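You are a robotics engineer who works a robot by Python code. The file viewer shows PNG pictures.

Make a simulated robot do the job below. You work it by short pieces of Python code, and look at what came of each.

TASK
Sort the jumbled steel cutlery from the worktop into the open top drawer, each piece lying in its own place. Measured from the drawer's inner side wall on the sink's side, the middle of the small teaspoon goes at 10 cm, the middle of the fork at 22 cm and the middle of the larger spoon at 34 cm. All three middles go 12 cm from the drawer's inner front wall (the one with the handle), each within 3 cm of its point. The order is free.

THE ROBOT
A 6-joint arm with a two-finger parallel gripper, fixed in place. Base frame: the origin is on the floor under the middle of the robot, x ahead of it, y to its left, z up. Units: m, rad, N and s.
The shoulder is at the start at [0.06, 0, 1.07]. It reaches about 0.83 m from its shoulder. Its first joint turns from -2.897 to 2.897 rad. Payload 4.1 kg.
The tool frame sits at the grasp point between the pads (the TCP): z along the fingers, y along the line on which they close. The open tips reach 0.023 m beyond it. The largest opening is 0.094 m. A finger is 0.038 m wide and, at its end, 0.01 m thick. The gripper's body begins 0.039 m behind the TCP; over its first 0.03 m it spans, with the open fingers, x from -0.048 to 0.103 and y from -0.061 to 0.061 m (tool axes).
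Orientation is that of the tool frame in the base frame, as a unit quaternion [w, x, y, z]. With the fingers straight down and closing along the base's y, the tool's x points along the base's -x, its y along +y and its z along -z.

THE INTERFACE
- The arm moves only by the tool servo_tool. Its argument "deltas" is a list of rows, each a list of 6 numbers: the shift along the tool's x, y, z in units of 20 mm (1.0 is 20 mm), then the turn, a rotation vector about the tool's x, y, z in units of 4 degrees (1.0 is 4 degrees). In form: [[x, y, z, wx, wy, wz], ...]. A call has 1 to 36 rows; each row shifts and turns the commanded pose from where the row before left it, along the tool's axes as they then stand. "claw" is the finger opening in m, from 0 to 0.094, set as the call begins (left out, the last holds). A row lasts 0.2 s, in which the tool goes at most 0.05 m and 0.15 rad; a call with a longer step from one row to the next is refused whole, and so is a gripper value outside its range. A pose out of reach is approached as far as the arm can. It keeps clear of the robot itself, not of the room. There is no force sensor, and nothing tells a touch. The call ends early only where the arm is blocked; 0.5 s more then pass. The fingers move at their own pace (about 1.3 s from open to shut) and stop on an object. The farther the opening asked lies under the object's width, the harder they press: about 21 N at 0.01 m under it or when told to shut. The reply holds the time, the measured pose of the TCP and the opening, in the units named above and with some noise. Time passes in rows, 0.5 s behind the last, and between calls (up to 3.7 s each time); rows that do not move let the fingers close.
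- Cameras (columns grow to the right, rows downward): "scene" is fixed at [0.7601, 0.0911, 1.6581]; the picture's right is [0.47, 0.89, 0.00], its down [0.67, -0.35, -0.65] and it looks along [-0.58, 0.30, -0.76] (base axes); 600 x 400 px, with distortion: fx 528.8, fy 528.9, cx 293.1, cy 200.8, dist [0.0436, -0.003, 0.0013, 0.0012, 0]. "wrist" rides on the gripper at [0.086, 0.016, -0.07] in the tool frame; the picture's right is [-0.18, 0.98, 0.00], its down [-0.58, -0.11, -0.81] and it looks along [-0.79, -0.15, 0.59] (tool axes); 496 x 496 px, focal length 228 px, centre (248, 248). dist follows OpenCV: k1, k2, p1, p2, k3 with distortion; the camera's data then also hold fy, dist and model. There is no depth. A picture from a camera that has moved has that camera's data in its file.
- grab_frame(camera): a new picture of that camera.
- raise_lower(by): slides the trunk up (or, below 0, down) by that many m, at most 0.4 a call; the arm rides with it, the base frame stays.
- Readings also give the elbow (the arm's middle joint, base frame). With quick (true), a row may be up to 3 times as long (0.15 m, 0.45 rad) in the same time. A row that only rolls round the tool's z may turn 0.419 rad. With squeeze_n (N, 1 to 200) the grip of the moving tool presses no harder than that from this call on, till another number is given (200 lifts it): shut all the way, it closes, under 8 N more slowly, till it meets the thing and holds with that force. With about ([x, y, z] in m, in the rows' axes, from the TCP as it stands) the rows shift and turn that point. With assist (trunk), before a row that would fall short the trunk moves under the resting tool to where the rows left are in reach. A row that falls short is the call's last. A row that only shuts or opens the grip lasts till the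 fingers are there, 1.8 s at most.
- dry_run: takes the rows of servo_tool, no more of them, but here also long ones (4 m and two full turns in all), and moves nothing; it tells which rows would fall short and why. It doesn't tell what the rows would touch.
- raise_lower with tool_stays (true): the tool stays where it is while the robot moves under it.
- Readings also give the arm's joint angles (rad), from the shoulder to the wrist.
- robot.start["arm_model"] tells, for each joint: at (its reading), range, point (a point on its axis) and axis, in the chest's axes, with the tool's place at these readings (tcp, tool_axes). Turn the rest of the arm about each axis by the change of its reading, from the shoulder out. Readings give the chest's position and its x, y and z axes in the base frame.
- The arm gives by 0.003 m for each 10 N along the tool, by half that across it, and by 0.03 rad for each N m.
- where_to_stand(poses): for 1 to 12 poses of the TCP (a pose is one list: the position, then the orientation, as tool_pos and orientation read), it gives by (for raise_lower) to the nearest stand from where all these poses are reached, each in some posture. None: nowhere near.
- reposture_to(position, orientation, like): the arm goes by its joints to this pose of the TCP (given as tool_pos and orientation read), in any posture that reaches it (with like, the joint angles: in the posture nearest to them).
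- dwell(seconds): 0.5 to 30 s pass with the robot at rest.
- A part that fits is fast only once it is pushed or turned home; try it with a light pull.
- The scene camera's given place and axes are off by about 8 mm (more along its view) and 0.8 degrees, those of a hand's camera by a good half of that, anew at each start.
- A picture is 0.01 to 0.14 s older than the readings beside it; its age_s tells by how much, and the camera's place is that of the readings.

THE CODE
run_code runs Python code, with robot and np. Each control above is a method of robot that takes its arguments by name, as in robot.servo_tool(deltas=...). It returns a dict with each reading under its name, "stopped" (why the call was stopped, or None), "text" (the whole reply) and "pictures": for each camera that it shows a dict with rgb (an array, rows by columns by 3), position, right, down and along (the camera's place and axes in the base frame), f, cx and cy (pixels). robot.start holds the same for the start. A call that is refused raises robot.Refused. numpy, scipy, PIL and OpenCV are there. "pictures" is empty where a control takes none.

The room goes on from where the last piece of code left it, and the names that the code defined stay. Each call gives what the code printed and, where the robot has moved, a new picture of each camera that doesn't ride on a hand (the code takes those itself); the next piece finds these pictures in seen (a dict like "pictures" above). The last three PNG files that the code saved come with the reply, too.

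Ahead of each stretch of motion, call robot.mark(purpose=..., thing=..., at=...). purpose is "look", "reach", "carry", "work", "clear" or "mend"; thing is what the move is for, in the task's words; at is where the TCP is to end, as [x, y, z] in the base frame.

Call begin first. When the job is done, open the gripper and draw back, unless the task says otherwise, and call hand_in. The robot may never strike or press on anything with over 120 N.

Request:
begin()

```text
The code runs in /workdir/runs/start0.
t: 0.0
tool_pos: [0.1837, 0.3288, 1.1817]
orientation: [0.0, -0.001, 1.0, 0.0]
width: 0.0942
joint angles: [-1.211, -0.075, 0.0, 1.829, 0.0, 1.388, 1.211]
elbow: [0.0614, 0.0136, 1.3836]
trunk travel left (down, up): [-0.5, 0.09]
chest position: [0.0011, 0.0005, 1.0703]
chest axes: [[1.0, -0.0002, 0.0], [0.0002, 1.0, -0.0001], [0.0, 0.0001, 1.0]]
at 0 s; pictures: scene
```

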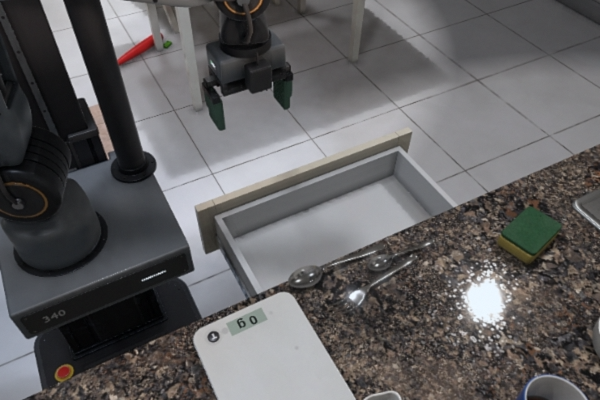

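```python
import json, cv2
from PIL import Image
for k,v in robot.start.items():
    if k!='pictures': print(k, v)
print({k:{a:b for a,b in v.items() if a!='rgb'} for k,v in robot.start['pictures'].items()})
r=robot.grab_frame(camera='wrist')
w=r['pictures']['wrist']
print({a:b for a,b in w.items() if a!='rgb'})
W0=w
Image.fromarray(w['rgb']).resize((992,992),Image.LANCZOS).save('w0.png')
S0=robot.grab_frame(camera='scene')['pictures']['scene']
Image.fromarray(S0['rgb']).resize((1500,1000),Image.LANCZOS).save('s0.png')
Image.fromarray(S0['rgb'][210:330,270:450]).resize((1440,960),Image.BICUBIC).save('s0c.png')
```

```text
stopped None
text t: 0.0
tool_pos: [0.1837, 0.3288, 1.1817]
orientation: [0.0, -0.001, 1.0, 0.0]
width: 0.0942
joint angles: [-1.211, -0.075, 0.0, 1.829, 0.0, 1.388, 1.211]
elbow: [0.0614, 0.0136, 1.3836]
trunk travel left (down, up): [-0.5, 0.09]
chest position: [0.0011, 0.0005, 1.0703]
chest axes: [[1.0, -0.0002, 0.0], [0.0002, 1.0, -0.0001], [0.0, 0.0001, 1.0]]
t 0.0
tool_pos [0.1837, 0.3288, 1.1817]
orientation [0.0, -0.001, 1.0, 0.0]
width 0.0942
joint angles [-1.211, -0.075, 0.0, 1.829, 0.0, 1.388, 1.211]
elbow [0.0614, 0.0136, 1.3836]
trunk travel left (down, up) [-0.5, 0.09]
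chest position [0.0011, 0.0005, 1.0703]
chest axes [[1.0, -0.0002, 0.0], [0.0002, 1.0, -0.0001], [0.0, 0.0001, 1.0]]
arm_model {'at': [-1.21056, -0.07435, 0.0, 1.82823, 0.0, 1.38754, 1.21073], 'range': [[-2.86234, 2.86234], [-1.46608, 2.05949], [0.0, 0.0], [0.03491, 2.56563], [-2.86234, 2.86234], [-2.00713, 2.00713], [-3.00197, 3.00197]], 'point': [[0.06, -0.0001, -0.1608], [0.06, -0.0001, 0.0001], [0.0576, -0.0066, 0.0935], [0.0646, 0.012, 0.3141], [0.1043, 0.1173, 0.3301], [0.1837, 0.3281, 0.2883], [0.1837, 0.3281, 0.2183]], 'axis': [[0.0, 0.0001, -1.0], [-0.9358, 0.3525, 0.0001], [0.0, 0.0, 0.0], [-0.9358, 0.3525, 0.0001], [0.3466, 0.9202, -0.1821], [-0.9358, 0.3525, 0.0], [0.0, 0.0001, -1.0]], 'slides': [False, False, False, False, False, False, False], 'tcp': [0.1837, 0.3281, 0.1113], 'tool_axes': [[-1.0, 0.0001, 0.0], [0.0001, 1.0, 0.0001], [0.0, 0.0001, -1.0]]}
{'scene': {'position': array([0.7601, 0.0911, 1.6581]), 'right': array([0.4656, 0.885 , 0.    ]), 'down': array([ 0.6697, -0.3523, -0.6538]), 'along': array([-0.5786,  0.3044, -0.7567]), 'f': 528.8, 'cx': 293.1, 'cy': 200.8, 'fy': 528.9, 'dist': array([ 0.0436, -0.003 ,  0.0013,  0.0012,  0.    ]), 'model': 'radial', 'age_s': 0.108}, 'wrist': {'position': array([0.0983, 0.3433, 1.2497]), 'right': array([ 0.1838,  0.9829, -0.0011]), 'down': array([ 0.5813, -0.1078,  0.8065]), 'along': array([ 0.7926, -0.149 , -0.5912]), 'f': 228.1, 'cx': 248.0, 'cy': 248.0, 'age_s': 0.111}}
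{'position': array([0.0983, 0.3433, 1.2497]), 'right': array([ 0.1838,  0.9829, -0.0011]), 'down': array([ 0.5813, -0.1078,  0.8065]), 'along': array([ 0.7926, -0.149 , -0.5912]), 'f': 228.1, 'cx': 248.0, 'cy': 248.0, 'age_s': 0.111}
at 0 s; pictures: w0.png, s0.png, s0c.png
```

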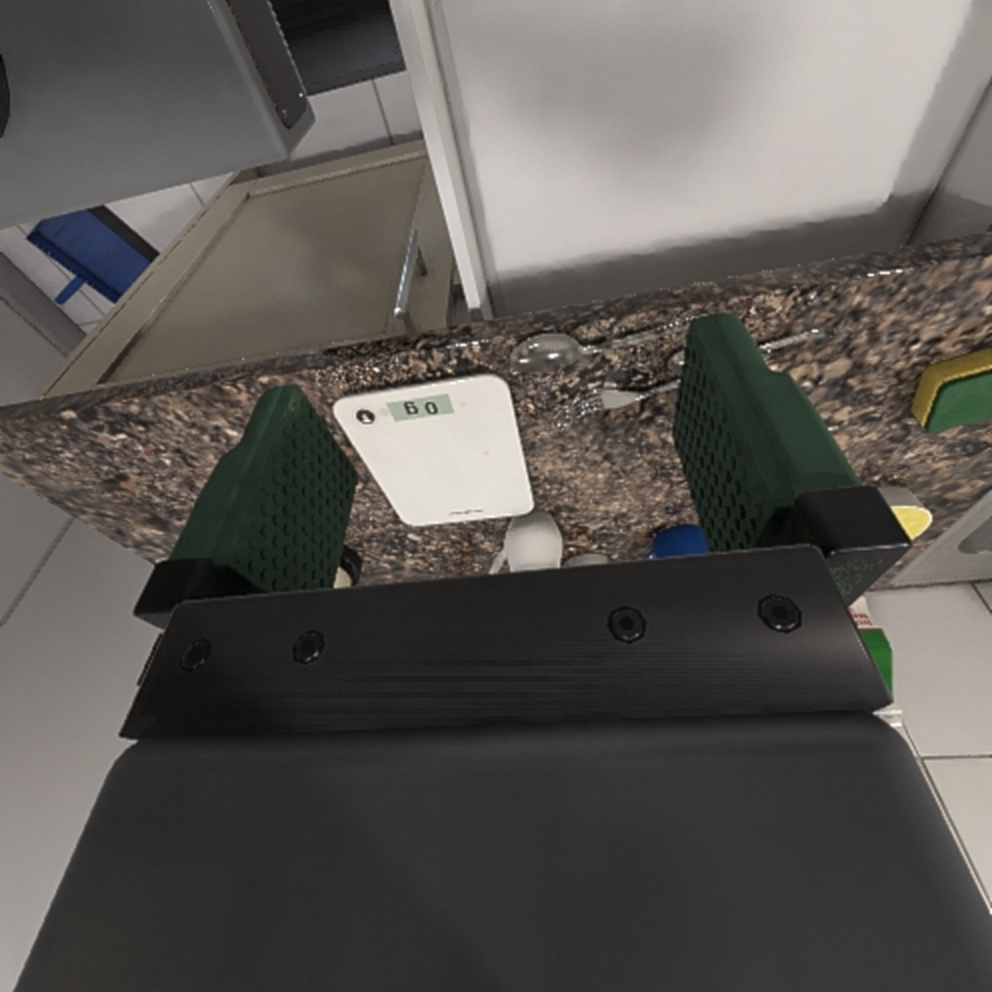

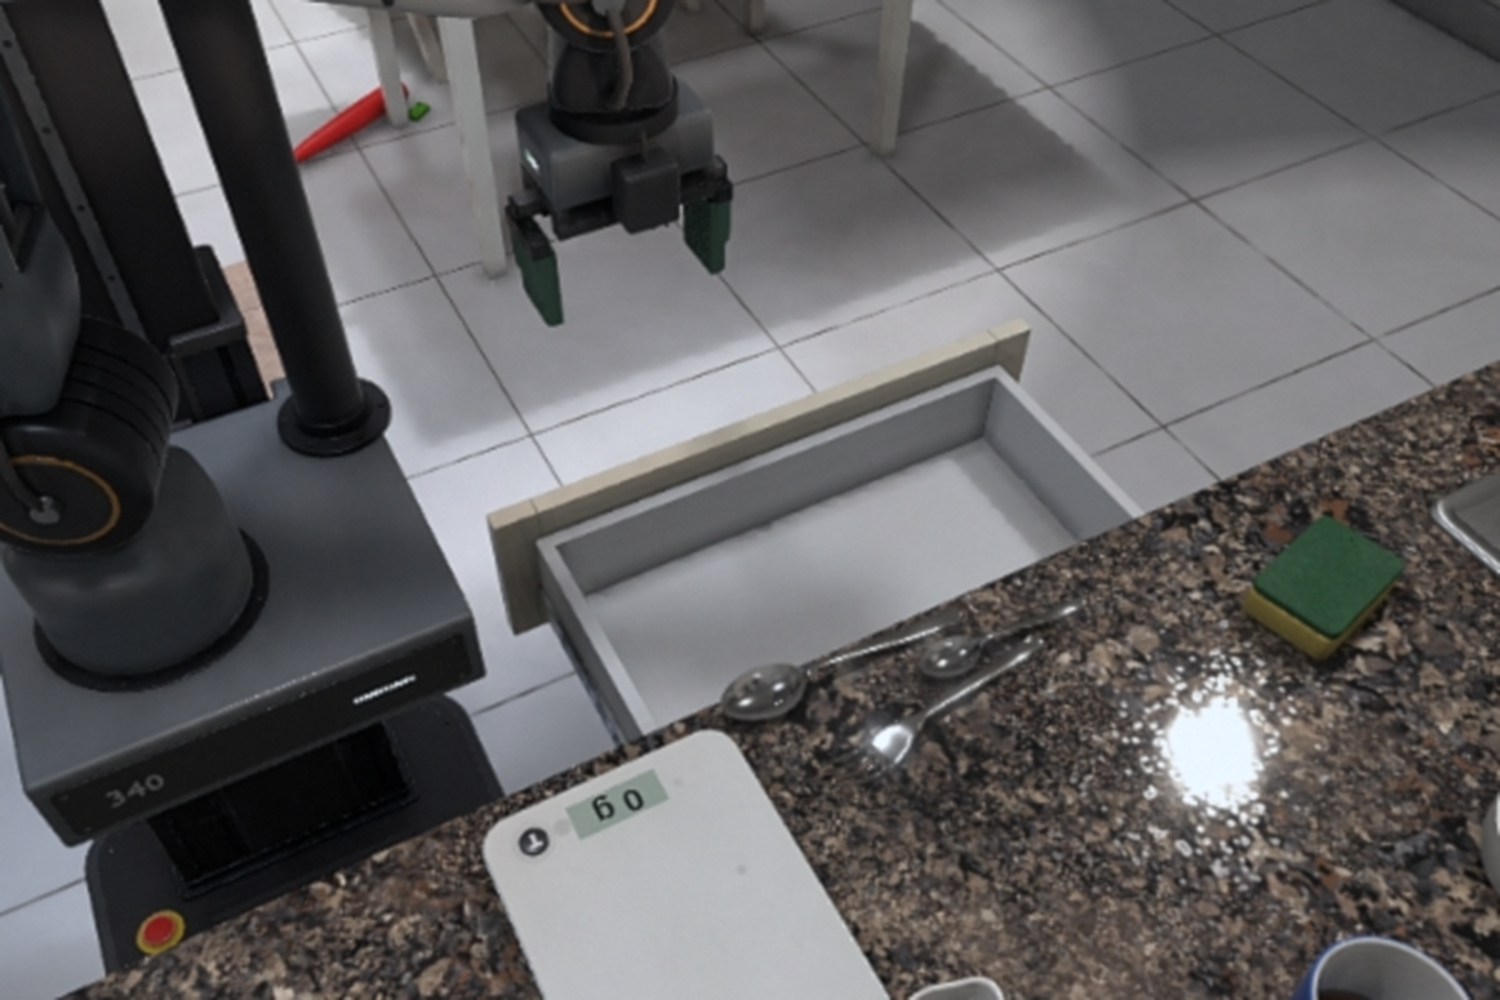

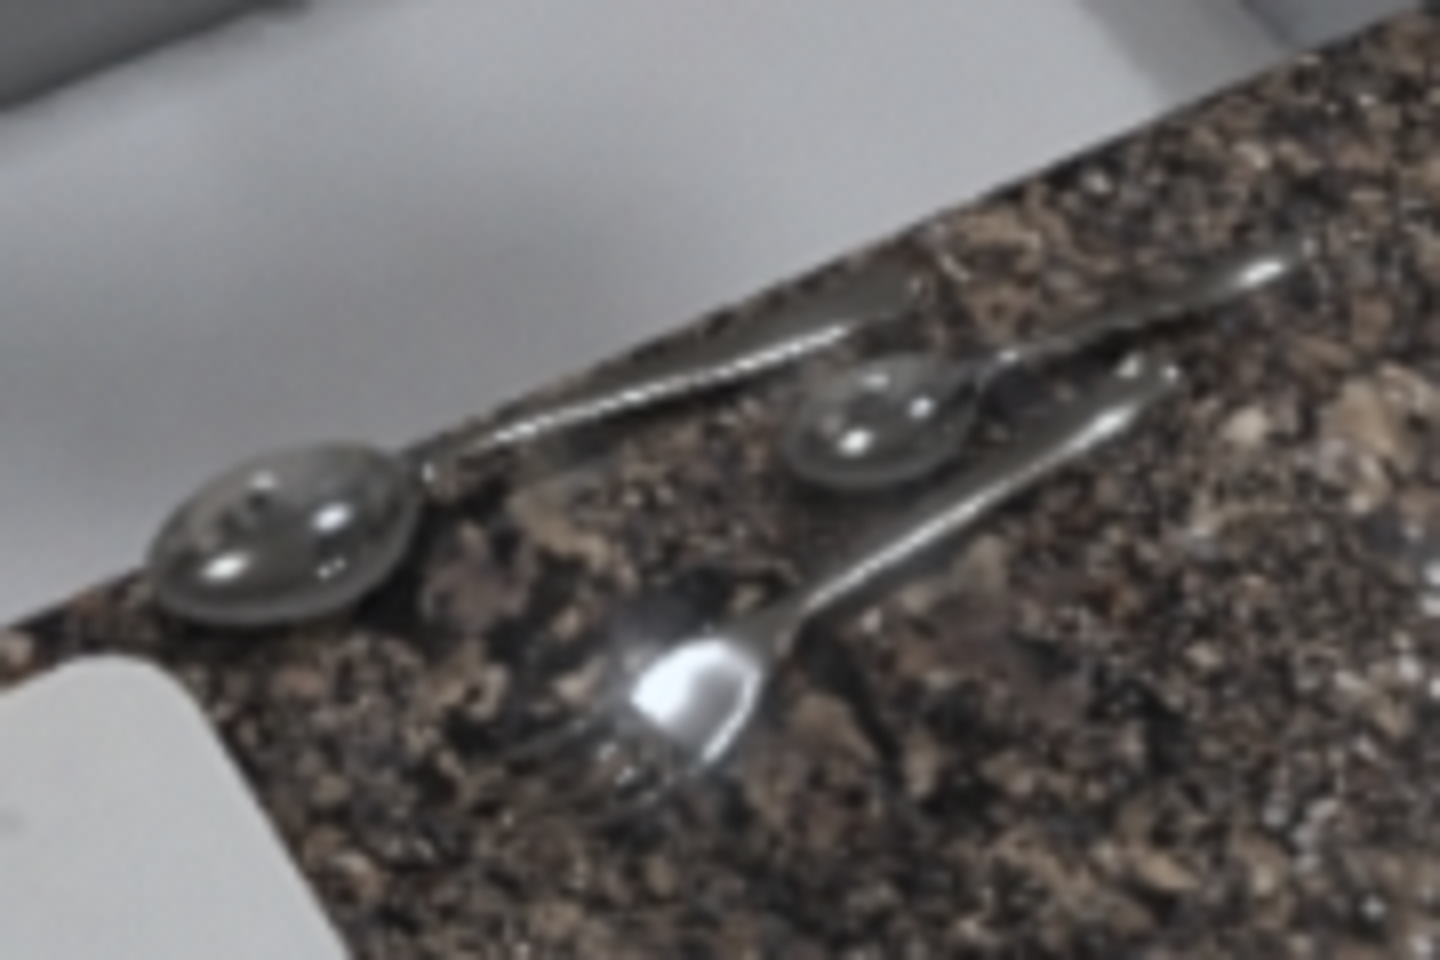

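```python
from scipy.spatial.transform import Rotation as Rot
def avg(cam,n=6):
    ps=[robot.grab_frame(camera=cam)['pictures'][cam] for _ in range(n)]
    p=dict(ps[-1]); p['rgb']=np.mean([q['rgb'].astype(float) for q in ps],0)
    for k in ['position','right','down','along']: p[k]=np.mean([q[k] for q in ps],0)
    return p
def K(p): return np.array([[p['f'],0,p['cx']],[0,p.get('fy',p['f']),p['cy']],[0,0,1.]])
def Rc(p):
    M=np.array([p['right'],p['down'],p['along']]); u,s,vt=np.linalg.svd(M); return u@vt
def ray(p,uv):
    n=cv2.undistortPoints(np.array([[uv]],float),K(p),np.array(p.get('dist',np.zeros(5)),float))[0,0]
    d=Rc(p).T@np.array([n[0],n[1],1]); return np.array(p['position']),d/np.linalg.norm(d)
def onz(p,uv,z):
    o,d=ray(p,uv); return o+d*(z-o[2])/d[2]
def proj(p,X):
    X=np.atleast_2d(X).astype(float); Y=(X-p['position'])@Rc(p).T
    return cv2.projectPoints(Y,np.zeros(3),np.zeros(3),K(p),np.array(p.get('dist',np.zeros(5)),float))[0][:,0]
def tri(*obs):
    A=np.zeros((3,3));b=np.zeros(3);rs=[]
    for p,uv in obs:
        o,d=ray(p,uv);M=np.eye(3)-np.outer(d,d);A+=M;b+=M@o;rs.append((o,M))
    X=np.linalg.solve(A,b);return X,[float(np.linalg.norm(M@(X-o))) for o,M in rs]
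from PIL import ImageDraw
def crop(p,x0,y0,x1,y1,s,name,gamma=1.0,pts=None,step=10):
    a=np.clip(p['rgb'].astype(float)/255,0,1)**gamma*255
    im=Image.fromarray(a.astype(np.uint8)[y0:y1,x0:x1]).resize(((x1-x0)*s,(y1-y0)*s),Image.BICUBIC)
    d=ImageDraw.Draw(im)
    for x in range((x0//step+1)*step,x1,step):
        X=(x-x0+.5)*s; d.line([X,0,X,8],fill='yellow'); d.text((X+2,8),str(x),fill='yellow')
    for y in range((y0//step+1)*step,y1,step):
        Y=(y-y0+.5)*s; d.line([0,Y,8,Y],fill='yellow'); d.text((10,Y-4),str(y),fill='yellow')
    if pts is not None:
        for u,v in pts:
            X=(u-x0+.5)*s;Y=(v-y0+.5)*s; d.ellipse([X-3,Y-3,X+3,Y+3],outline='red')
    im.save(name)
S0=avg('scene',8);W0=avg('wrist',8)
crop(S0,180,110,480,360,5,'a.png',0.8)
crop(W0,150,100,496,290,4,'b.png',0.8)
crop(W0,150,0,496,170,4,'c.png',0.8)
print(tri((S0,(213,336.3)),(W0,(182.3,207.3))))
print(tri((S0,(305,276)),(W0,(273,176))))
```

```text
(array([0.38052263, 0.15750894, 0.92284716]), [0.0022115012825707062, 0.0022115012825706095])
(array([0.34636789, 0.33602957, 0.91392485]), [0.004636232150229951, 0.004636232150229909])
at 0 s; pictures: a.png, b.png, c.png
```

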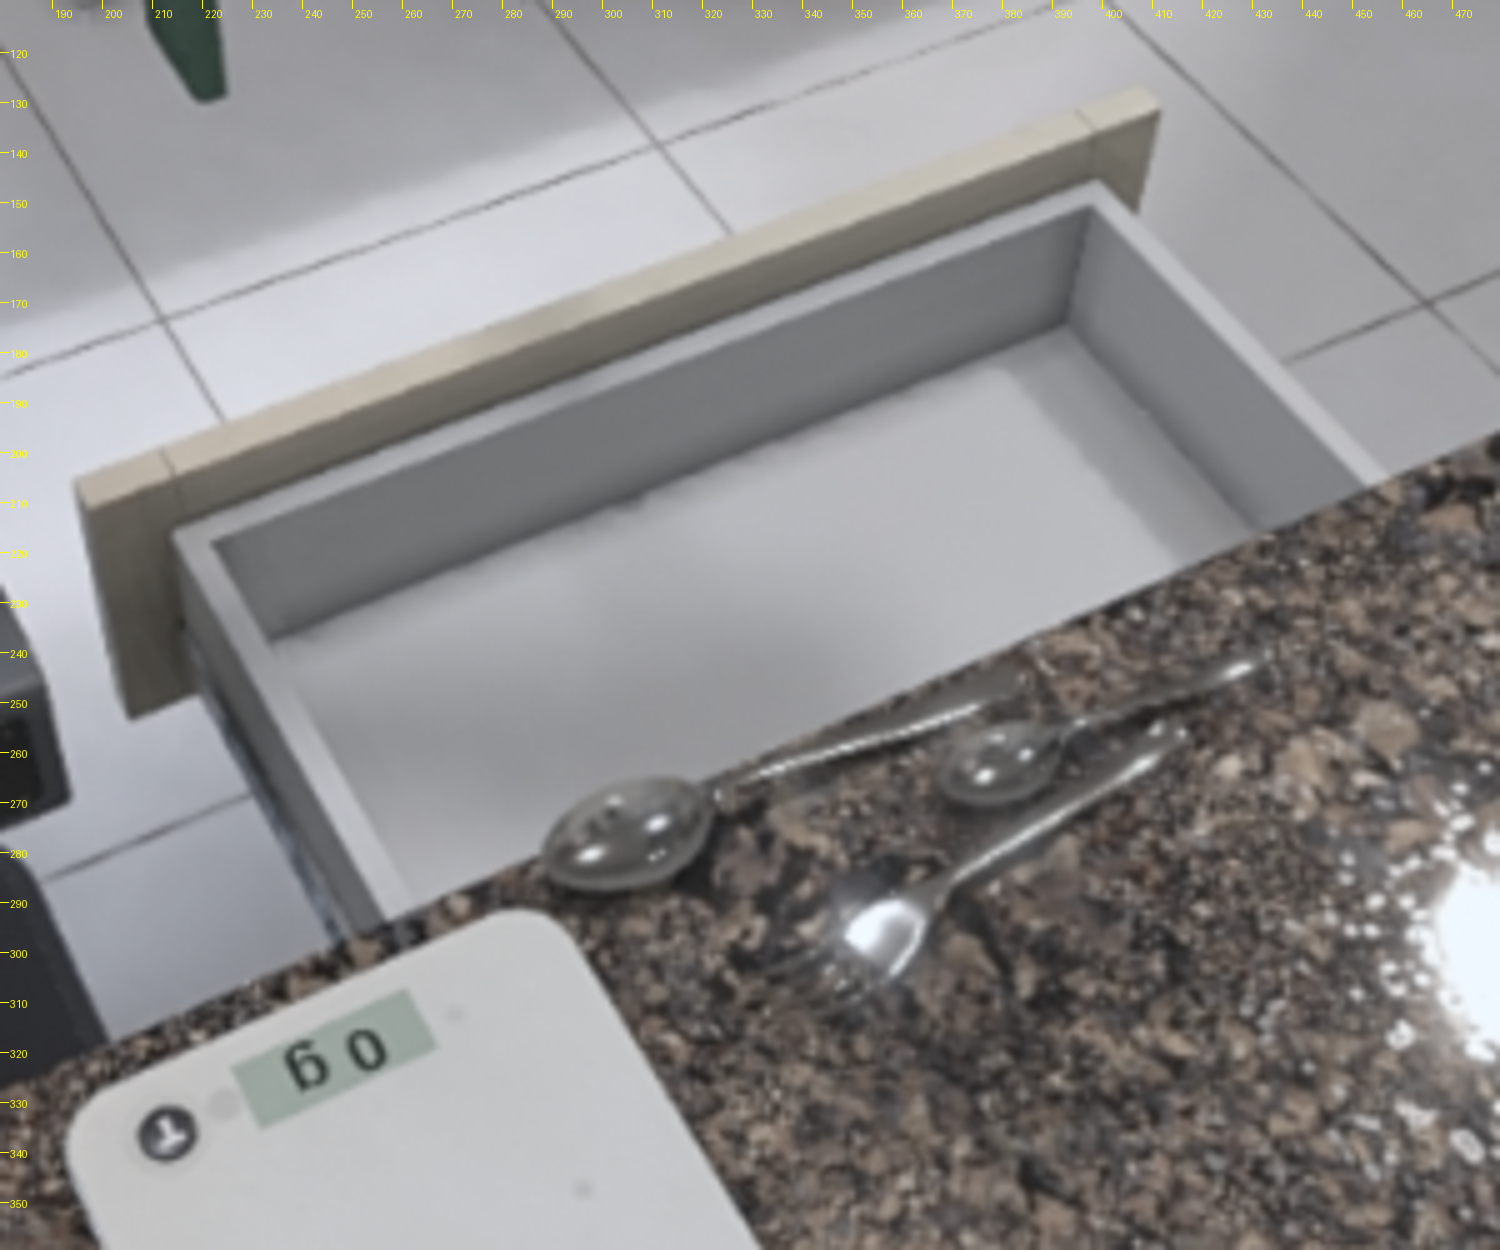

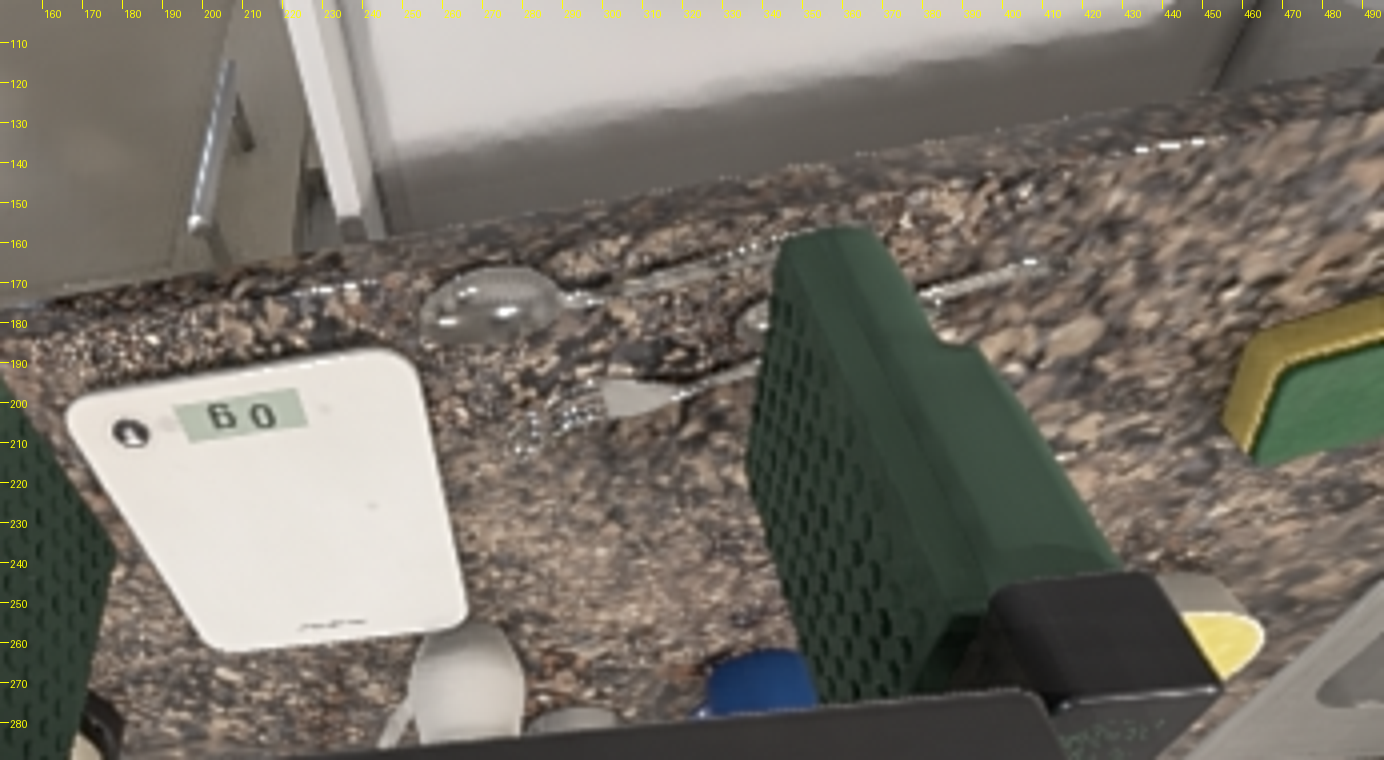

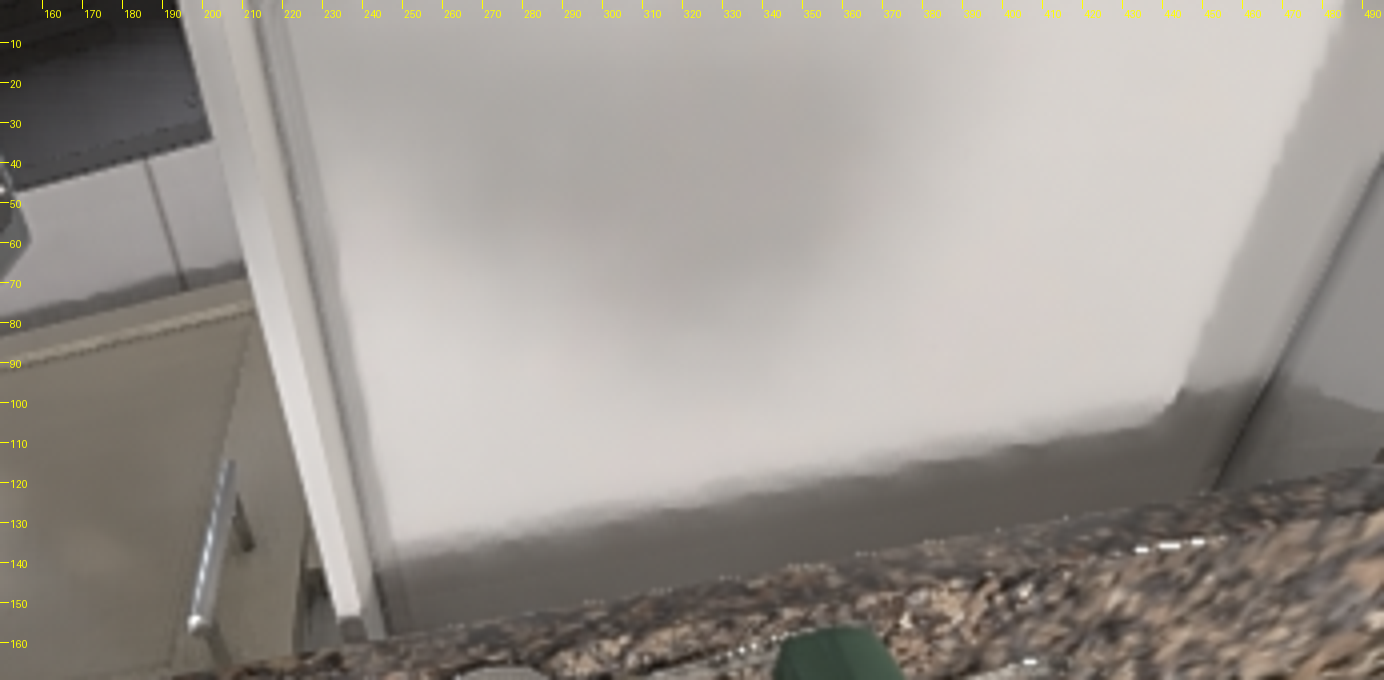

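```python
def ortho(p,z,x0,x1,y0,y1,res=0.0005):
    xs=np.arange(x0,x1,res);ys=np.arange(y0,y1,res)
    XX,YY=np.meshgrid(xs,ys,indexing='ij')   # rows: x, cols: y
    P=np.stack([XX.ravel(),YY.ravel(),np.full(XX.size,z)],1)
    uv=proj(p,P).reshape(XX.shape+(2,)).astype(np.float32)
    return cv2.remap(p['rgb'].astype(np.float32),uv[...,0],uv[...,1],cv2.INTER_CUBIC)
def saveortho(ims,x0,y0,res,name,gamma=0.8,pts=None,step=0.02):
    out=[]
    for a in ims:
        im=Image.fromarray((np.clip(a/255,0,1)**gamma*255).astype(np.uint8));d=ImageDraw.Draw(im)
        for x in np.arange(np.ceil(x0/step)*step,x0+a.shape[0]*res,step):
            Y=(x-x0)/res;d.line([0,Y,8,Y],fill='yellow');d.text((10,Y-4),'%.2f'%x,fill='yellow')
        for y in np.arange(np.ceil(y0/step)*step,y0+a.shape[1]*res,step):
            X=(y-y0)/res;d.line([X,0,X,8],fill='yellow');d.text((X+2,8),'%.2f'%y,fill='yellow')
        if pts is not None:
            for q in pts:
                X=(q[1]-y0)/res;Y=(q[0]-x0)/res;d.ellipse([X-3,Y-3,X+3,Y+3],outline='red')
        out.append(np.array(im))
    Image.fromarray(np.vstack(out)).save(name)
saveortho([ortho(p,0.90,0.28,0.52,0.1,0.8) for p in (S0,W0)],0.28,0.1,0.0005,'a.png')
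# finger tips
tcp=np.array([0.1837,0.3288,1.1817])
pts=[tcp+[dx,dy,-0.023] for dx in(-0.01,0.01) for dy in (-0.047,-0.057,0.047,0.057)]
crop(S0,190,20,310,140,8,'b.png',0.6,pts=proj(S0,np.array(pts)))
for z in (0.80,0.82,0.84,0.86):
    print(z,[onz(S0,uv,z).round(3) for uv in [(221.5,217.8),(397.5,150.6),(261,288.5),(453,206)]])
for z in (0.72,0.74,0.76,0.78):
    print(z,[onz(S0,uv,z).round(3) for uv in [(233.5,237.8),(393,173.8),(431,215)]],[onz(W0,uv,z).round(3) for uv in [(453,122),(494,40),(250,156),(218,10)]])
for z in (0.80,0.82,0.84,0.86):
    print(z,[onz(W0,uv,z).round(3) for uv in [(233,153),(239.5,153),(195,2),(206,2)]])
```

```text
0.8 [array([0.076, 0.282, 0.8  ]), array([0.08 , 0.724, 0.8  ]), array([0.268, 0.282, 0.8  ]), array([0.274, 0.729, 0.8  ])]
0.82 [array([0.092, 0.278, 0.82 ]), array([0.096, 0.709, 0.82 ]), array([0.279, 0.278, 0.82 ]), array([0.286, 0.714, 0.82 ])]
0.84 [array([0.108, 0.273, 0.84 ]), array([0.112, 0.694, 0.84 ]), array([0.291, 0.273, 0.84 ]), array([0.297, 0.699, 0.84 ])]
0.86 [array([0.124, 0.269, 0.86 ]), array([0.128, 0.679, 0.86 ]), array([0.302, 0.269, 0.86 ]), array([0.308, 0.684, 0.86 ])]
0.72 [array([0.077, 0.302, 0.72 ]), array([0.079, 0.726, 0.72 ]), array([0.227, 0.727, 0.72 ])] [array([0.423, 0.749, 0.72 ]), array([0.282, 0.746, 0.72 ]), array([0.422, 0.287, 0.72 ]), array([0.158, 0.282, 0.72 ])]
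0.74 [array([0.092, 0.297, 0.74 ]), array([0.094, 0.712, 0.74 ]), array([0.238, 0.714, 0.74 ])] [array([0.411, 0.733, 0.74 ]), array([0.275, 0.731, 0.74 ]), array([0.41 , 0.289, 0.74 ]), array([0.156, 0.284, 0.74 ])]
0.76 [array([0.106, 0.293, 0.76 ]), array([0.108, 0.698, 0.76 ]), array([0.25, 0.7 , 0.76])] [array([0.399, 0.718, 0.76 ]), array([0.268, 0.716, 0.76 ]), array([0.397, 0.292, 0.76 ]), array([0.154, 0.287, 0.76 ])]
0.78 [array([0.121, 0.288, 0.78 ]), array([0.123, 0.685, 0.78 ]), array([0.261, 0.686, 0.78 ])] [array([0.387, 0.703, 0.78 ]), array([0.261, 0.7  , 0.78 ]), array([0.385, 0.294, 0.78 ]), array([0.151, 0.289, 0.78 ])]
0.8 [array([0.359, 0.261, 0.8  ]), array([0.362, 0.275, 0.8  ]), array([0.136, 0.263, 0.8  ]), array([0.139, 0.278, 0.8  ])]
0.82 [array([0.348, 0.265, 0.82 ]), array([0.35 , 0.278, 0.82 ]), array([0.134, 0.267, 0.82 ]), array([0.137, 0.28 , 0.82 ])]
0.84 [array([0.336, 0.269, 0.84 ]), array([0.339, 0.281, 0.84 ]), array([0.133, 0.27 , 0.84 ]), array([0.135, 0.283, 0.84 ])]
0.86 [array([0.325, 0.272, 0.86 ]), array([0.327, 0.284, 0.86 ]), array([0.131, 0.274, 0.86 ]), array([0.133, 0.286, 0.86 ])]
at 0 s; pictures: a.png, b.png
```

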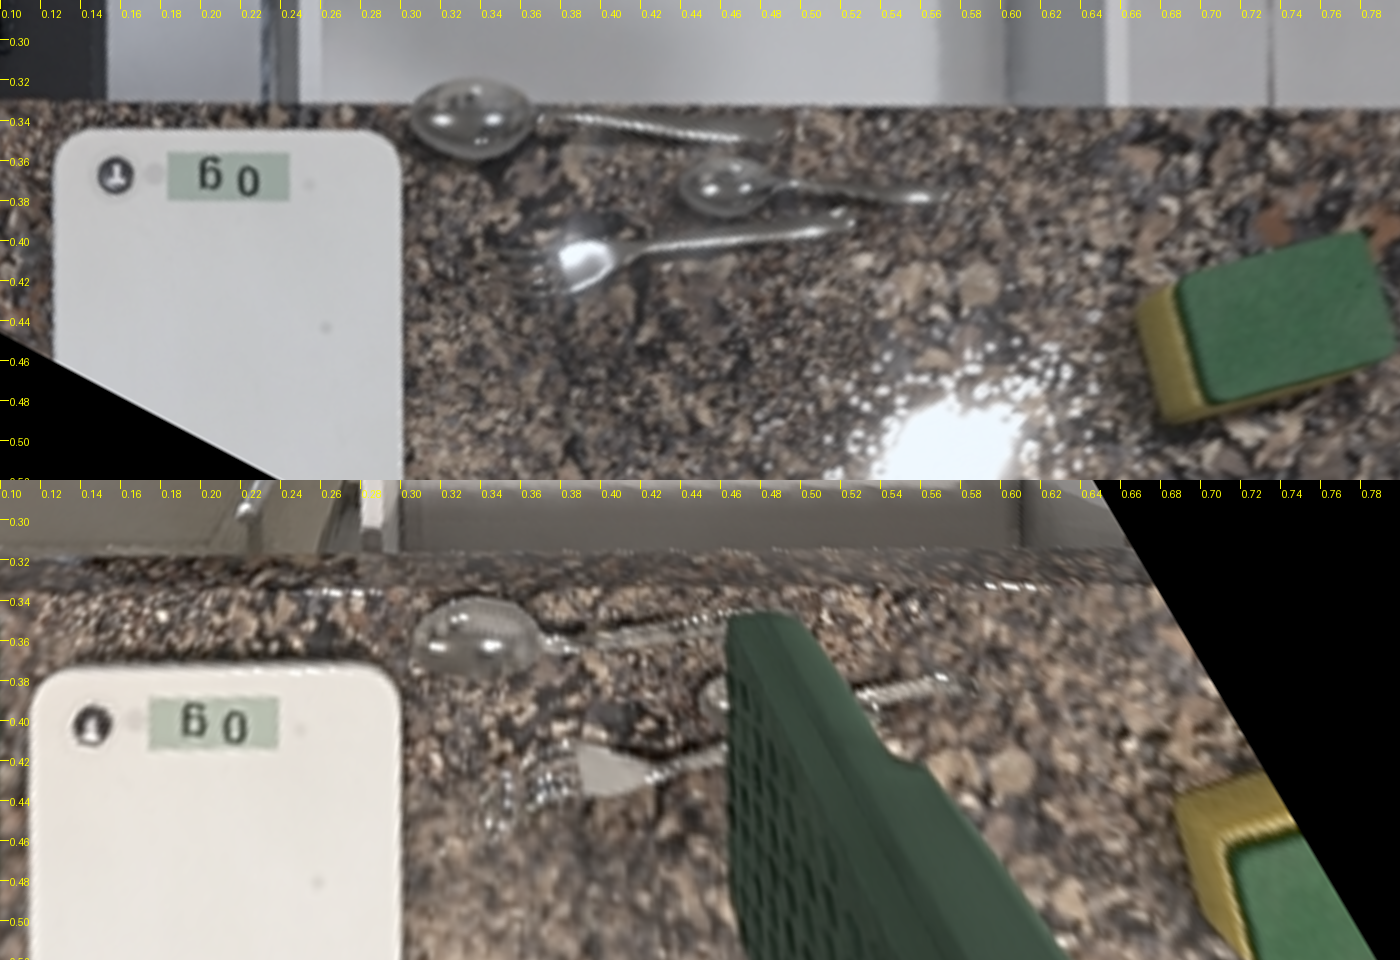

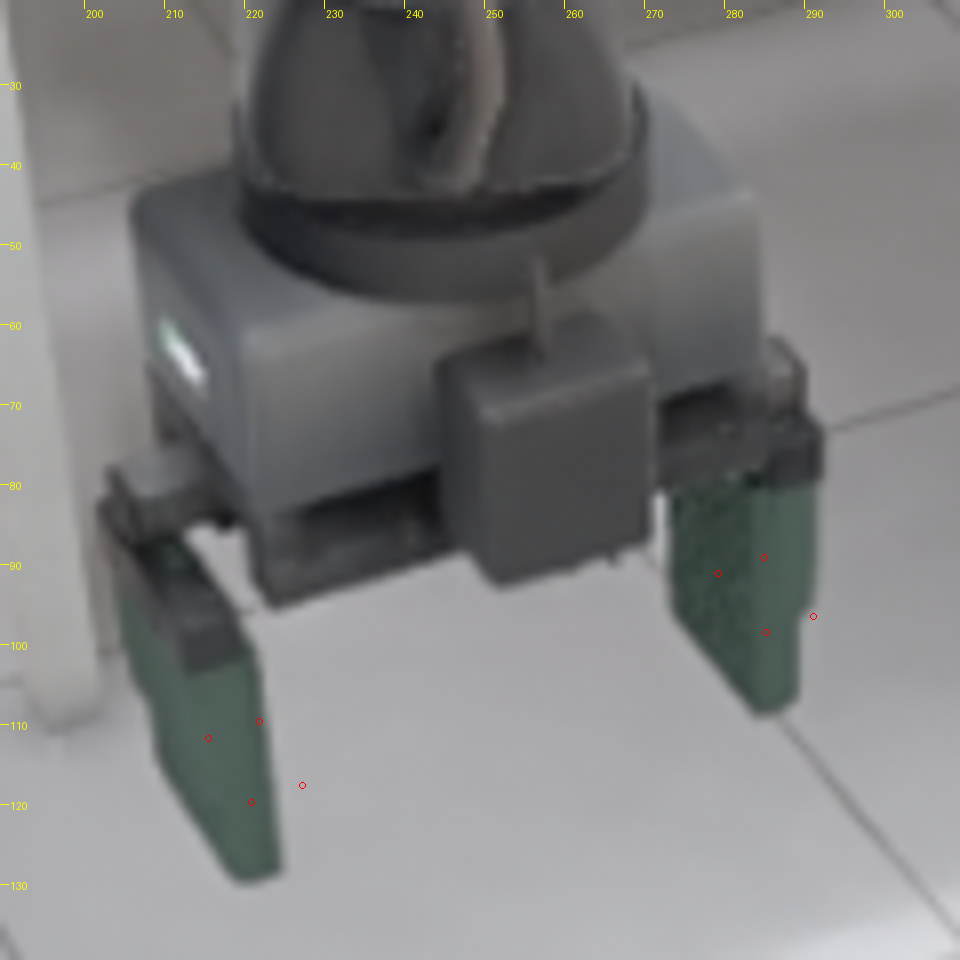

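```python
R0=np.diag([-1.,1,-1])
def Ryaw(deg): return Rot.from_euler('z',deg,degrees=True).as_matrix()@R0
def q2R(q): return Rot.from_quat([q[1],q[2],q[3],q[0]]).as_matrix()
def rows_from(poses,p0,Rs0):
    rows=[];p=np.array(p0,float);R=Rs0
    for pn,Rn in poses:
        d=R.T@(np.array(pn)-p);w=Rot.from_matrix(R.T@Rn).as_rotvec()
        rows.append([float(v) for v in list(d/0.02)+list(np.degrees(w)/4)]);p=np.array(pn);R=Rn
    return rows
def ease(n,a=0.3):
    t=(np.arange(2000)+.5)/2000
    v=np.minimum(1,np.minimum(t,1-t)/a);v=np.sin(v*np.pi/2)**1.3
    s=np.concatenate([[0],np.cumsum(v)]);s/=s[-1]
    return np.interp(np.arange(1,n+1)/n,np.linspace(0,1,2001),s)
def line(p0,y0,p1,y1,n):
    return [(np.array(p0)+(np.array(p1)-np.array(p0))*s,Ryaw(y0+(y1-y0)*s)) for s in ease(n)]
def chk(rows):
    a=np.array(rows);print('rows',len(a),'max step',np.linalg.norm(a[:,:3],axis=1).max()*0.02,'max turn',np.radians(np.linalg.norm(a[:,3:],axis=1).max()*4))
cur_p=np.array([0.1837,0.3285,1.1817]);cur_y=0.
tgt=np.array([0.348,0.41,1.04])
rows=rows_from(line(cur_p,0,tgt,90,16),cur_p,Ryaw(0));chk(rows)
print(robot.dry_run(deltas=rows)['text'])
def R2q(R):
    q=Rot.from_matrix(R).as_quat();return [float(q[3]),float(q[0]),float(q[1]),float(q[2])]
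print(robot.where_to_stand(poses=[[0.348,0.41,0.925]+R2q(Ryaw(90)),[0.38,0.55,0.925]+R2q(Ryaw(90)),[0.24,0.375,0.765]+R2q(Ryaw(0)),[0.24,0.615,0.765]+R2q(Ryaw(0))])['text'])
```

```text
rows 16 max step 0.019290820011925974 max turn 0.13074353682524517
every row is in reach
by: None
at 0 s; pictures: scene
```

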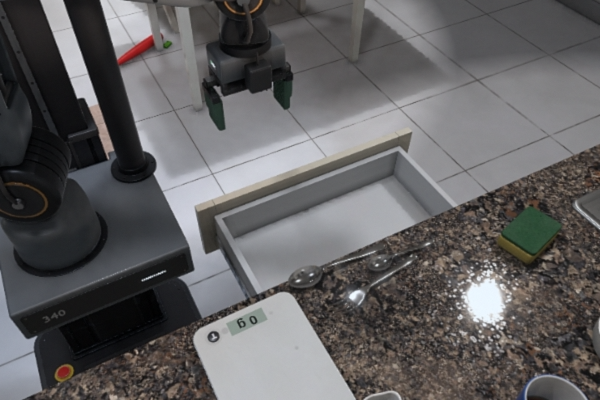

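```python
P={'g_spoon':([0.348,0.41,0.925],90),'g_tea':([0.38,0.55,0.925],90),'g_tea2':([0.38,0.515,0.925],90),'g_fork':([0.408,0.445,0.925],100),'p_spoon':([0.24,0.375,0.765],0),'p_fork':([0.23,0.495,0.765],0),'p_tea':([0.24,0.615,0.765],0),'p_tea2':([0.22,0.615,0.765],0),'p_tea3':([0.22,0.60,0.765],0)}
for k,(p,y) in P.items():
    print(k,np.hypot(p[0]-0.06,p[1]).round(3),robot.where_to_stand(poses=[p+R2q(Ryaw(y))])['text'])
    print('   ',robot.dry_run(deltas=rows_from([(p,Ryaw(y))],cur_p,Ryaw(0)))['text'])
```

```text
g_spoon 0.501 by: 0.0
    every row is in reach
g_tea 0.636 by: None
    every row is in reach
g_tea2 0.606 by: 0.0
    every row is in reach
g_fork 0.565 by: 0.0
    every row is in reach
p_spoon 0.416 by: 0.0
    every row is in reach
p_fork 0.523 by: -0.1
    every row is in reach
p_tea 0.641 by: None
    every row is in reach
p_tea2 0.635 by: None
    every row is in reach
p_tea3 0.621 by: None
    every row is in reach
at 0 s; pictures: scene
```

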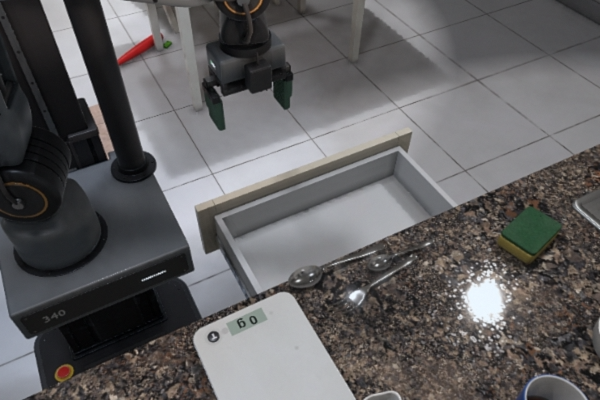

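```python
log=[]
def snap(tag,r=None,n=5):
    w=avg('wrist',n);s=avg('scene',n)
    e=dict(tag=tag,w=w,s=s,r={k:v for k,v in r.items() if k not in('pictures','text')} if r else None);log.append(e);return e
robot.mark(purpose='reach',thing='larger spoon',at=[0.348,0.41,0.926])
r=robot.servo_tool(deltas=rows)
print(r['text'])
cur_p=tgt.copy();cur_y=90.
e=snap('hover1',r);W1=e['w'];S1=e['s']
print({a:b for a,b in W1.items() if a!='rgb'})
crop(W1,0,0,496,330,3,'a.png',0.8,step=20)
crop(S1,200,80,480,330,5,'b.png',0.6)
```

```text
t: 3.6
tool_pos: [0.347, 0.4083, 1.0393]
orientation: [0.0, -0.706, 0.708, 0.002]
width: 0.0942
joint angles: [-0.955, 0.492, 0.0, 1.52, 0.003, 1.127, -0.614]
elbow: [0.1655, 0.146, 1.3284]
joints allow a turn about the tool's z of: [3.491, -2.269]
trunk travel left (down, up): [-0.5, 0.09]
chest position: [0.001, 0.0005, 1.0703]
chest axes: [[1.0, 0.0, 0.0001], [0.0, 1.0, -0.0001], [-0.0001, 0.0001, 1.0]]
{'position': array([0.3329, 0.3216, 1.1104]), 'right': array([-0.9824,  0.1866,  0.0026]), 'down': array([0.1118, 0.5777, 0.8085]), 'along': array([ 0.1494,  0.7946, -0.5885]), 'f': 228.1, 'cx': 248.0, 'cy': 248.0, 'age_s': 0.093}
at 4 s; pictures: scene, a.png, b.png
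```

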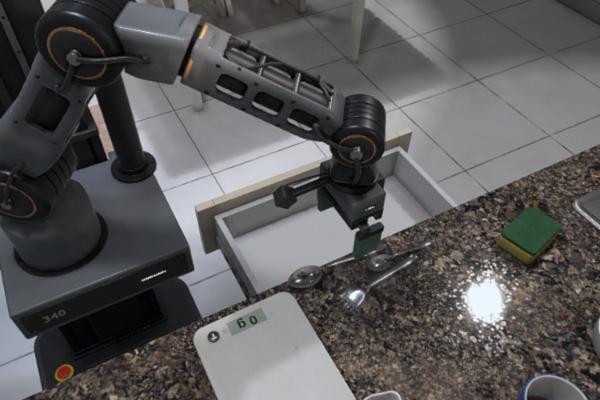

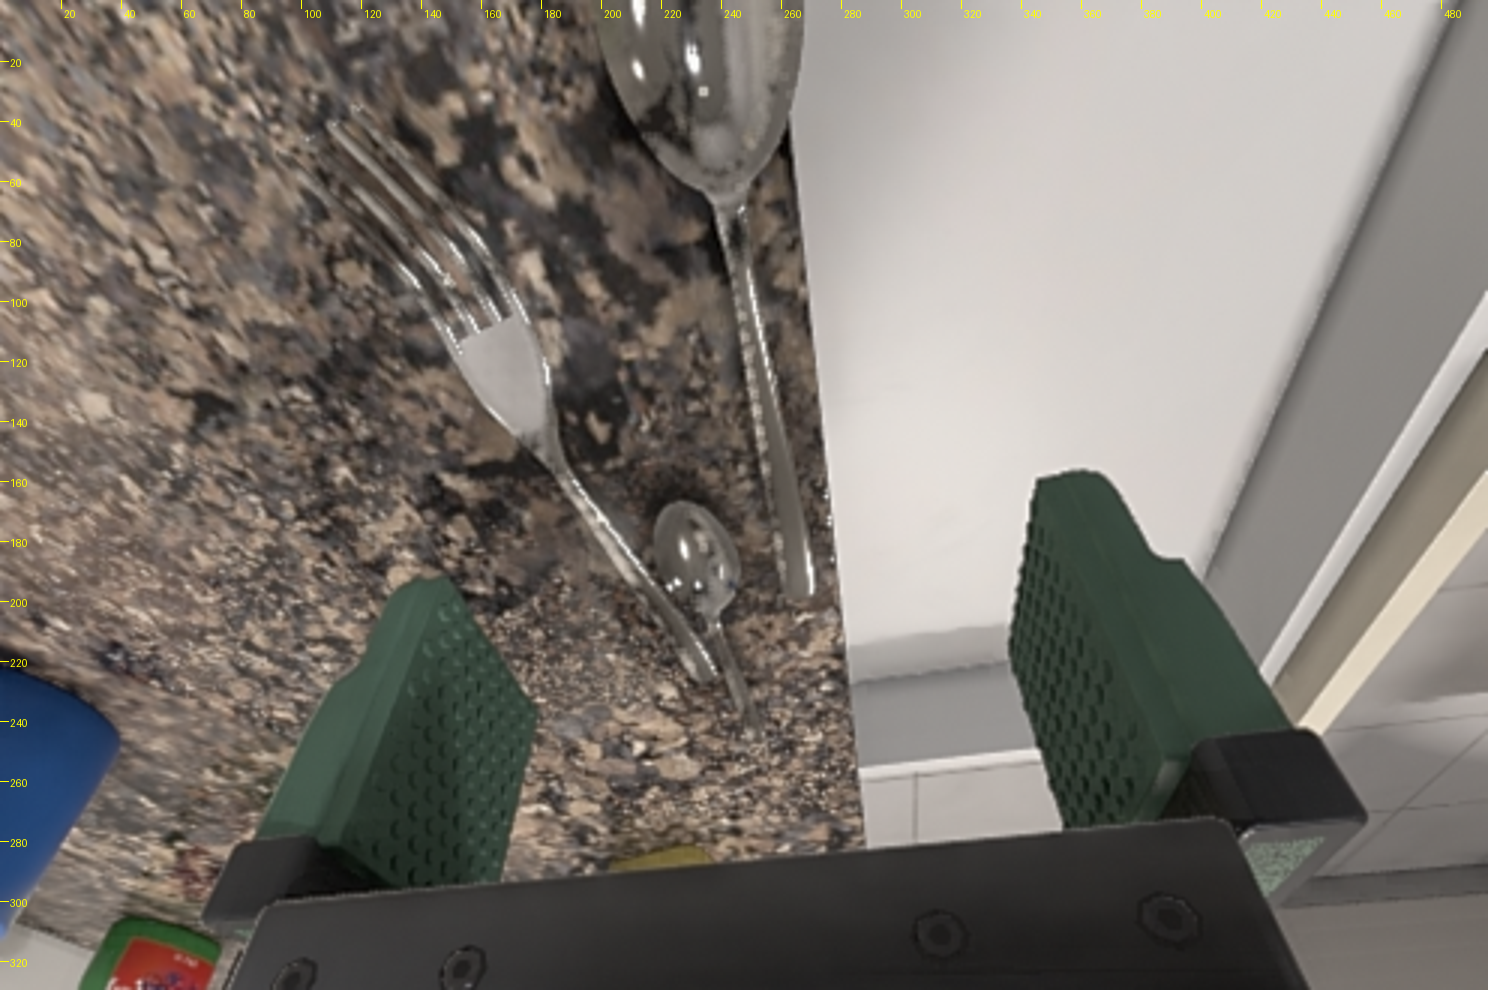

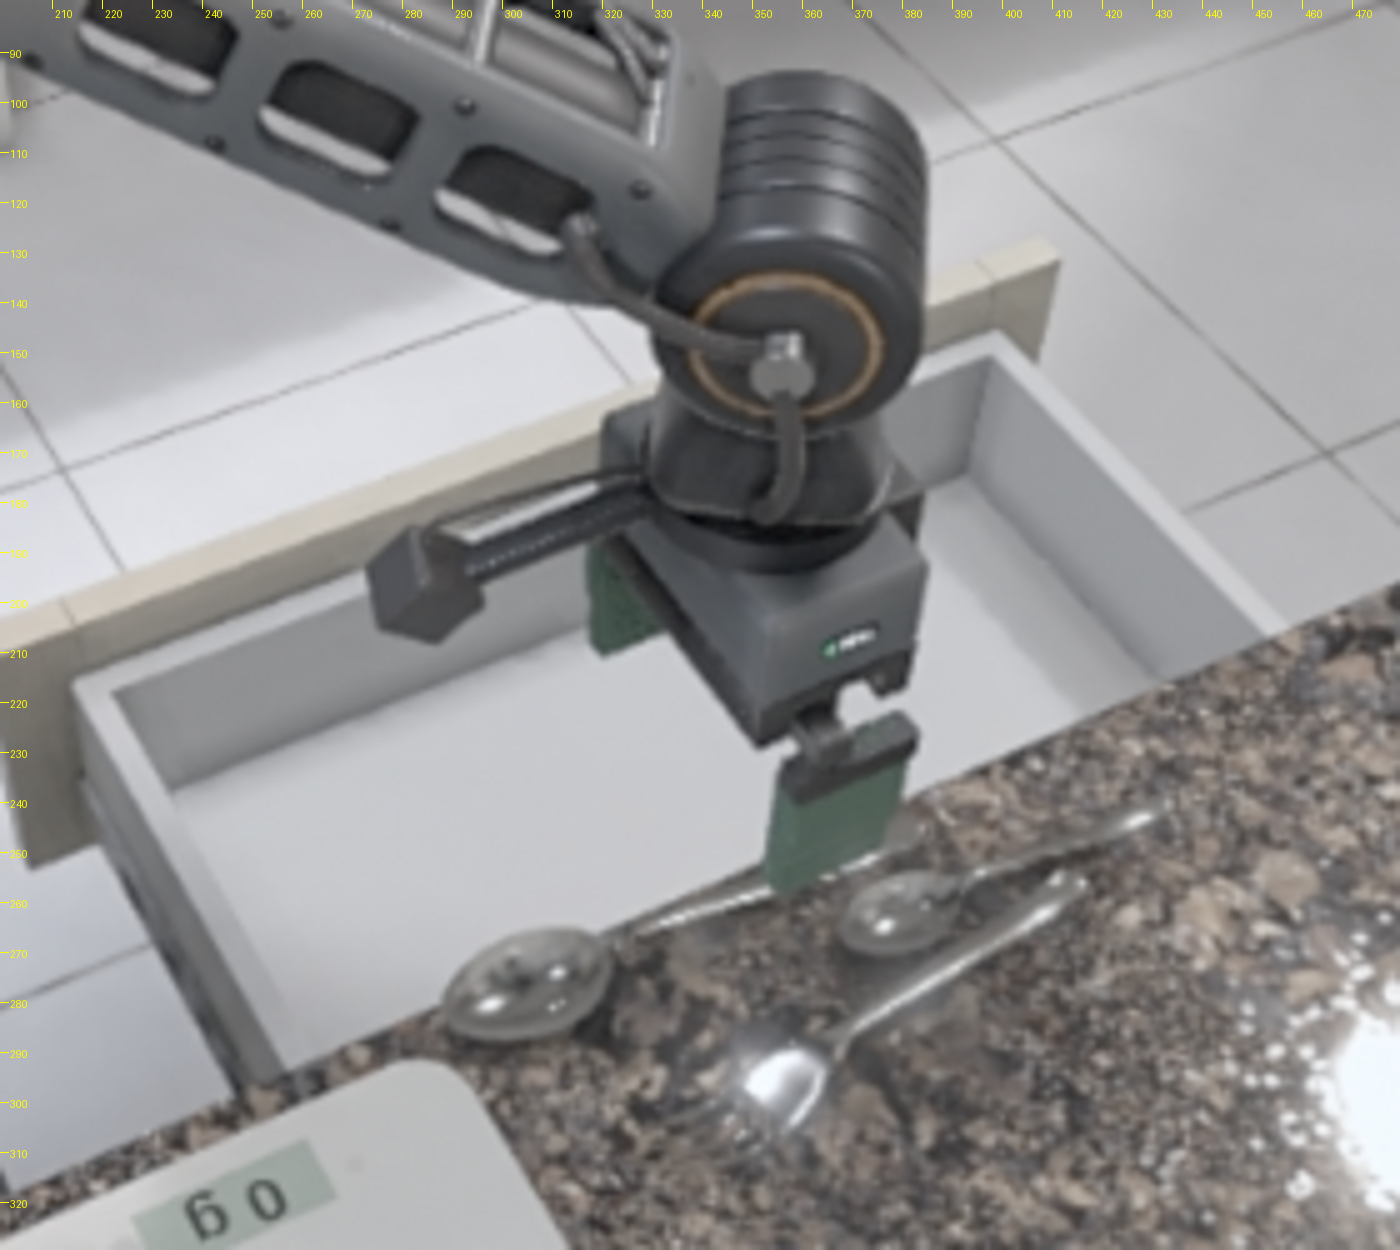

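```python
saveortho([ortho(p,0.90,0.31,0.50,0.28,0.62,0.00025) for p in (W1,)],0.31,0.28,0.00025,'a.png')
saveortho([ortho(p,0.90,0.31,0.50,0.28,0.62,0.00025) for p in (S0,)],0.31,0.28,0.00025,'b.png')
def gray(a): return a.mean(2).astype(np.float32)
def matches(pa,pb,z,box,res=0.0005,half=22,srch=30,step=20,thr=0.7,blur=1.5):
    A=gray(ortho(pa,z,*box,res));B=gray(ortho(pb,z,*box,res))
    f=lambda I:cv2.GaussianBlur(I,(0,0),blur)-cv2.GaussianBlur(I,(0,0),10)
    A0,B0=A,B;A=f(A);B=f(B);out=[]
    for i in range(half+srch,A.shape[0]-half-srch,step):
        for j in range(half+srch,A.shape[1]-half-srch,step):
            T=A[i-half:i+half+1,j-half:j+half+1]
            if T.std()<5 or (A0[i-half:i+half+1,j-half:j+half+1]<1).any() or (A0[i-half:i+half+1,j-half:j+half+1]>235).any():continue
            C=cv2.matchTemplate(B[i-half-srch:i+half+srch+1,j-half-srch:j+half+srch+1],T,cv2.TM_CCOEFF_NORMED)
            a,b=np.unravel_index(C.argmax(),C.shape)
            if C[a,b]<thr or min(a,b)==0 or max(a,b)==2*srch:continue
            da=.5*(C[a-1,b]-C[a+1,b])/(C[a-1,b]-2*C[a,b]+C[a+1,b]);db=.5*(C[a,b-1]-C[a,b+1])/(C[a,b-1]-2*C[a,b]+C[a,b+1])
            Xa=np.array([box[0]+i*res,box[2]+j*res,z]);Xb=Xa+[(a+da-srch)*res,(b+db-srch)*res,0]
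            out.append((Xa,Xb,C[a,b],proj(pa,Xa)[0],proj(pb,Xb)[0]))
    return out
box=(0.325,0.60,0.28,0.70)
M={}
for nm,(pa,pb) in {'W1S0':(W1,S0),'W0S0':(W0,S0),'W1W0':(W1,W0)}.items():
    m=matches(pa,pb,0.90,box,blur=2,thr=0.72);M[nm]=m;print(nm,len(m))
    for x in m[::max(1,len(m)//14)]: print('  ',x[0][:2].round(3),((x[1]-x[0])[:2]*1000).round(1),round(float(x[2]),2))
```

```text
W1S0 121
   [0.361 0.406] [ -2.  -13.4] 0.78
   [0.381 0.366] [ -2.9 -10.7] 0.96
   [0.391 0.376] [ -3.3 -11.2] 0.95
   [0.401 0.376] [ -3.8 -11.4] 0.87
   [0.451 0.366] [ -7.2 -10.8] 0.82
   [0.461 0.356] [ -7.4 -10.1] 0.9
   [0.471 0.336] [-8.4 -8.5] 0.91
   [0.471 0.416] [ -8.5 -13.8] 0.93
   [0.481 0.396] [ -9.2 -12.8] 0.92
   [0.491 0.386] [ -9.9 -12. ] 0.96
   [0.501 0.376] [-10.3 -11.3] 0.95
   [0.511 0.386] [-10.9 -12.1] 0.94
   [0.521 0.396] [-11.7 -12.5] 0.97
   [0.531 0.416] [-12.6 -13.6] 0.91
   [0.551 0.386] [-13.8 -12.1] 0.9
   [0.561 0.426] [-14.6 -14.2] 0.94
W0S0 228
   [0.351 0.506] [ -2.  -13.1] 0.79
   [0.381 0.366] [-4.9 -8.1] 0.89
   [0.391 0.396] [-5.2 -9.4] 0.92
   [0.411 0.356] [-6.1 -7.8] 0.73
   [0.451 0.426] [ -7.1 -10. ] 0.95
   [0.471 0.326] [-8.8 -6.5] 0.92
   [0.481 0.346] [-9.1 -7.2] 0.93
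   [0.491 0.366] [-9.1 -8. ] 0.93
   [0.501 0.376] [-9.4 -8.2] 0.93
   [0.511 0.386] [-9.8 -8.5] 0.95
   [0.521 0.406] [-9.8 -9.2] 0.93
   [0.531 0.436] [-10.  -10.1] 0.87
   [0.551 0.346] [-11.3  -7.2] 0.87
   [0.561 0.396] [-11.8  -8.4] 0.87
   [0.571 0.446] [-11.5 -11. ] 0.75
W1W0 299
   [0.351 0.526] [ 2.7 -8.7] 0.96
   [0.361 0.596] [  1.9 -12. ] 0.88
   [0.381 0.386] [ 2.6 -3.5] 0.97
   [0.391 0.446] [ 1.5 -5.4] 0.77
   [0.411 0.346] [ 2.  -2.4] 0.94
   [0.421 0.626] [ -0.5 -13.7] 0.94
   [0.441 0.646] [ -2.  -14.6] 0.94
   [0.461 0.396] [-0.  -3.7] 0.84
   [0.471 0.446] [-0.6 -5.4] 0.89
   [0.481 0.636] [ -3.3 -14.4] 0.91
   [0.501 0.376] [-1.  -3.2] 0.89
   [0.511 0.436] [-2.  -5.3] 0.86
   [0.531 0.426] [-2.3 -5.2] 0.76
   [0.551 0.406] [-3.2 -4.6] 0.73
   [0.571 0.446] [-3.6 -5.6] 0.76
at 4 s; pictures: a.png, b.png
```

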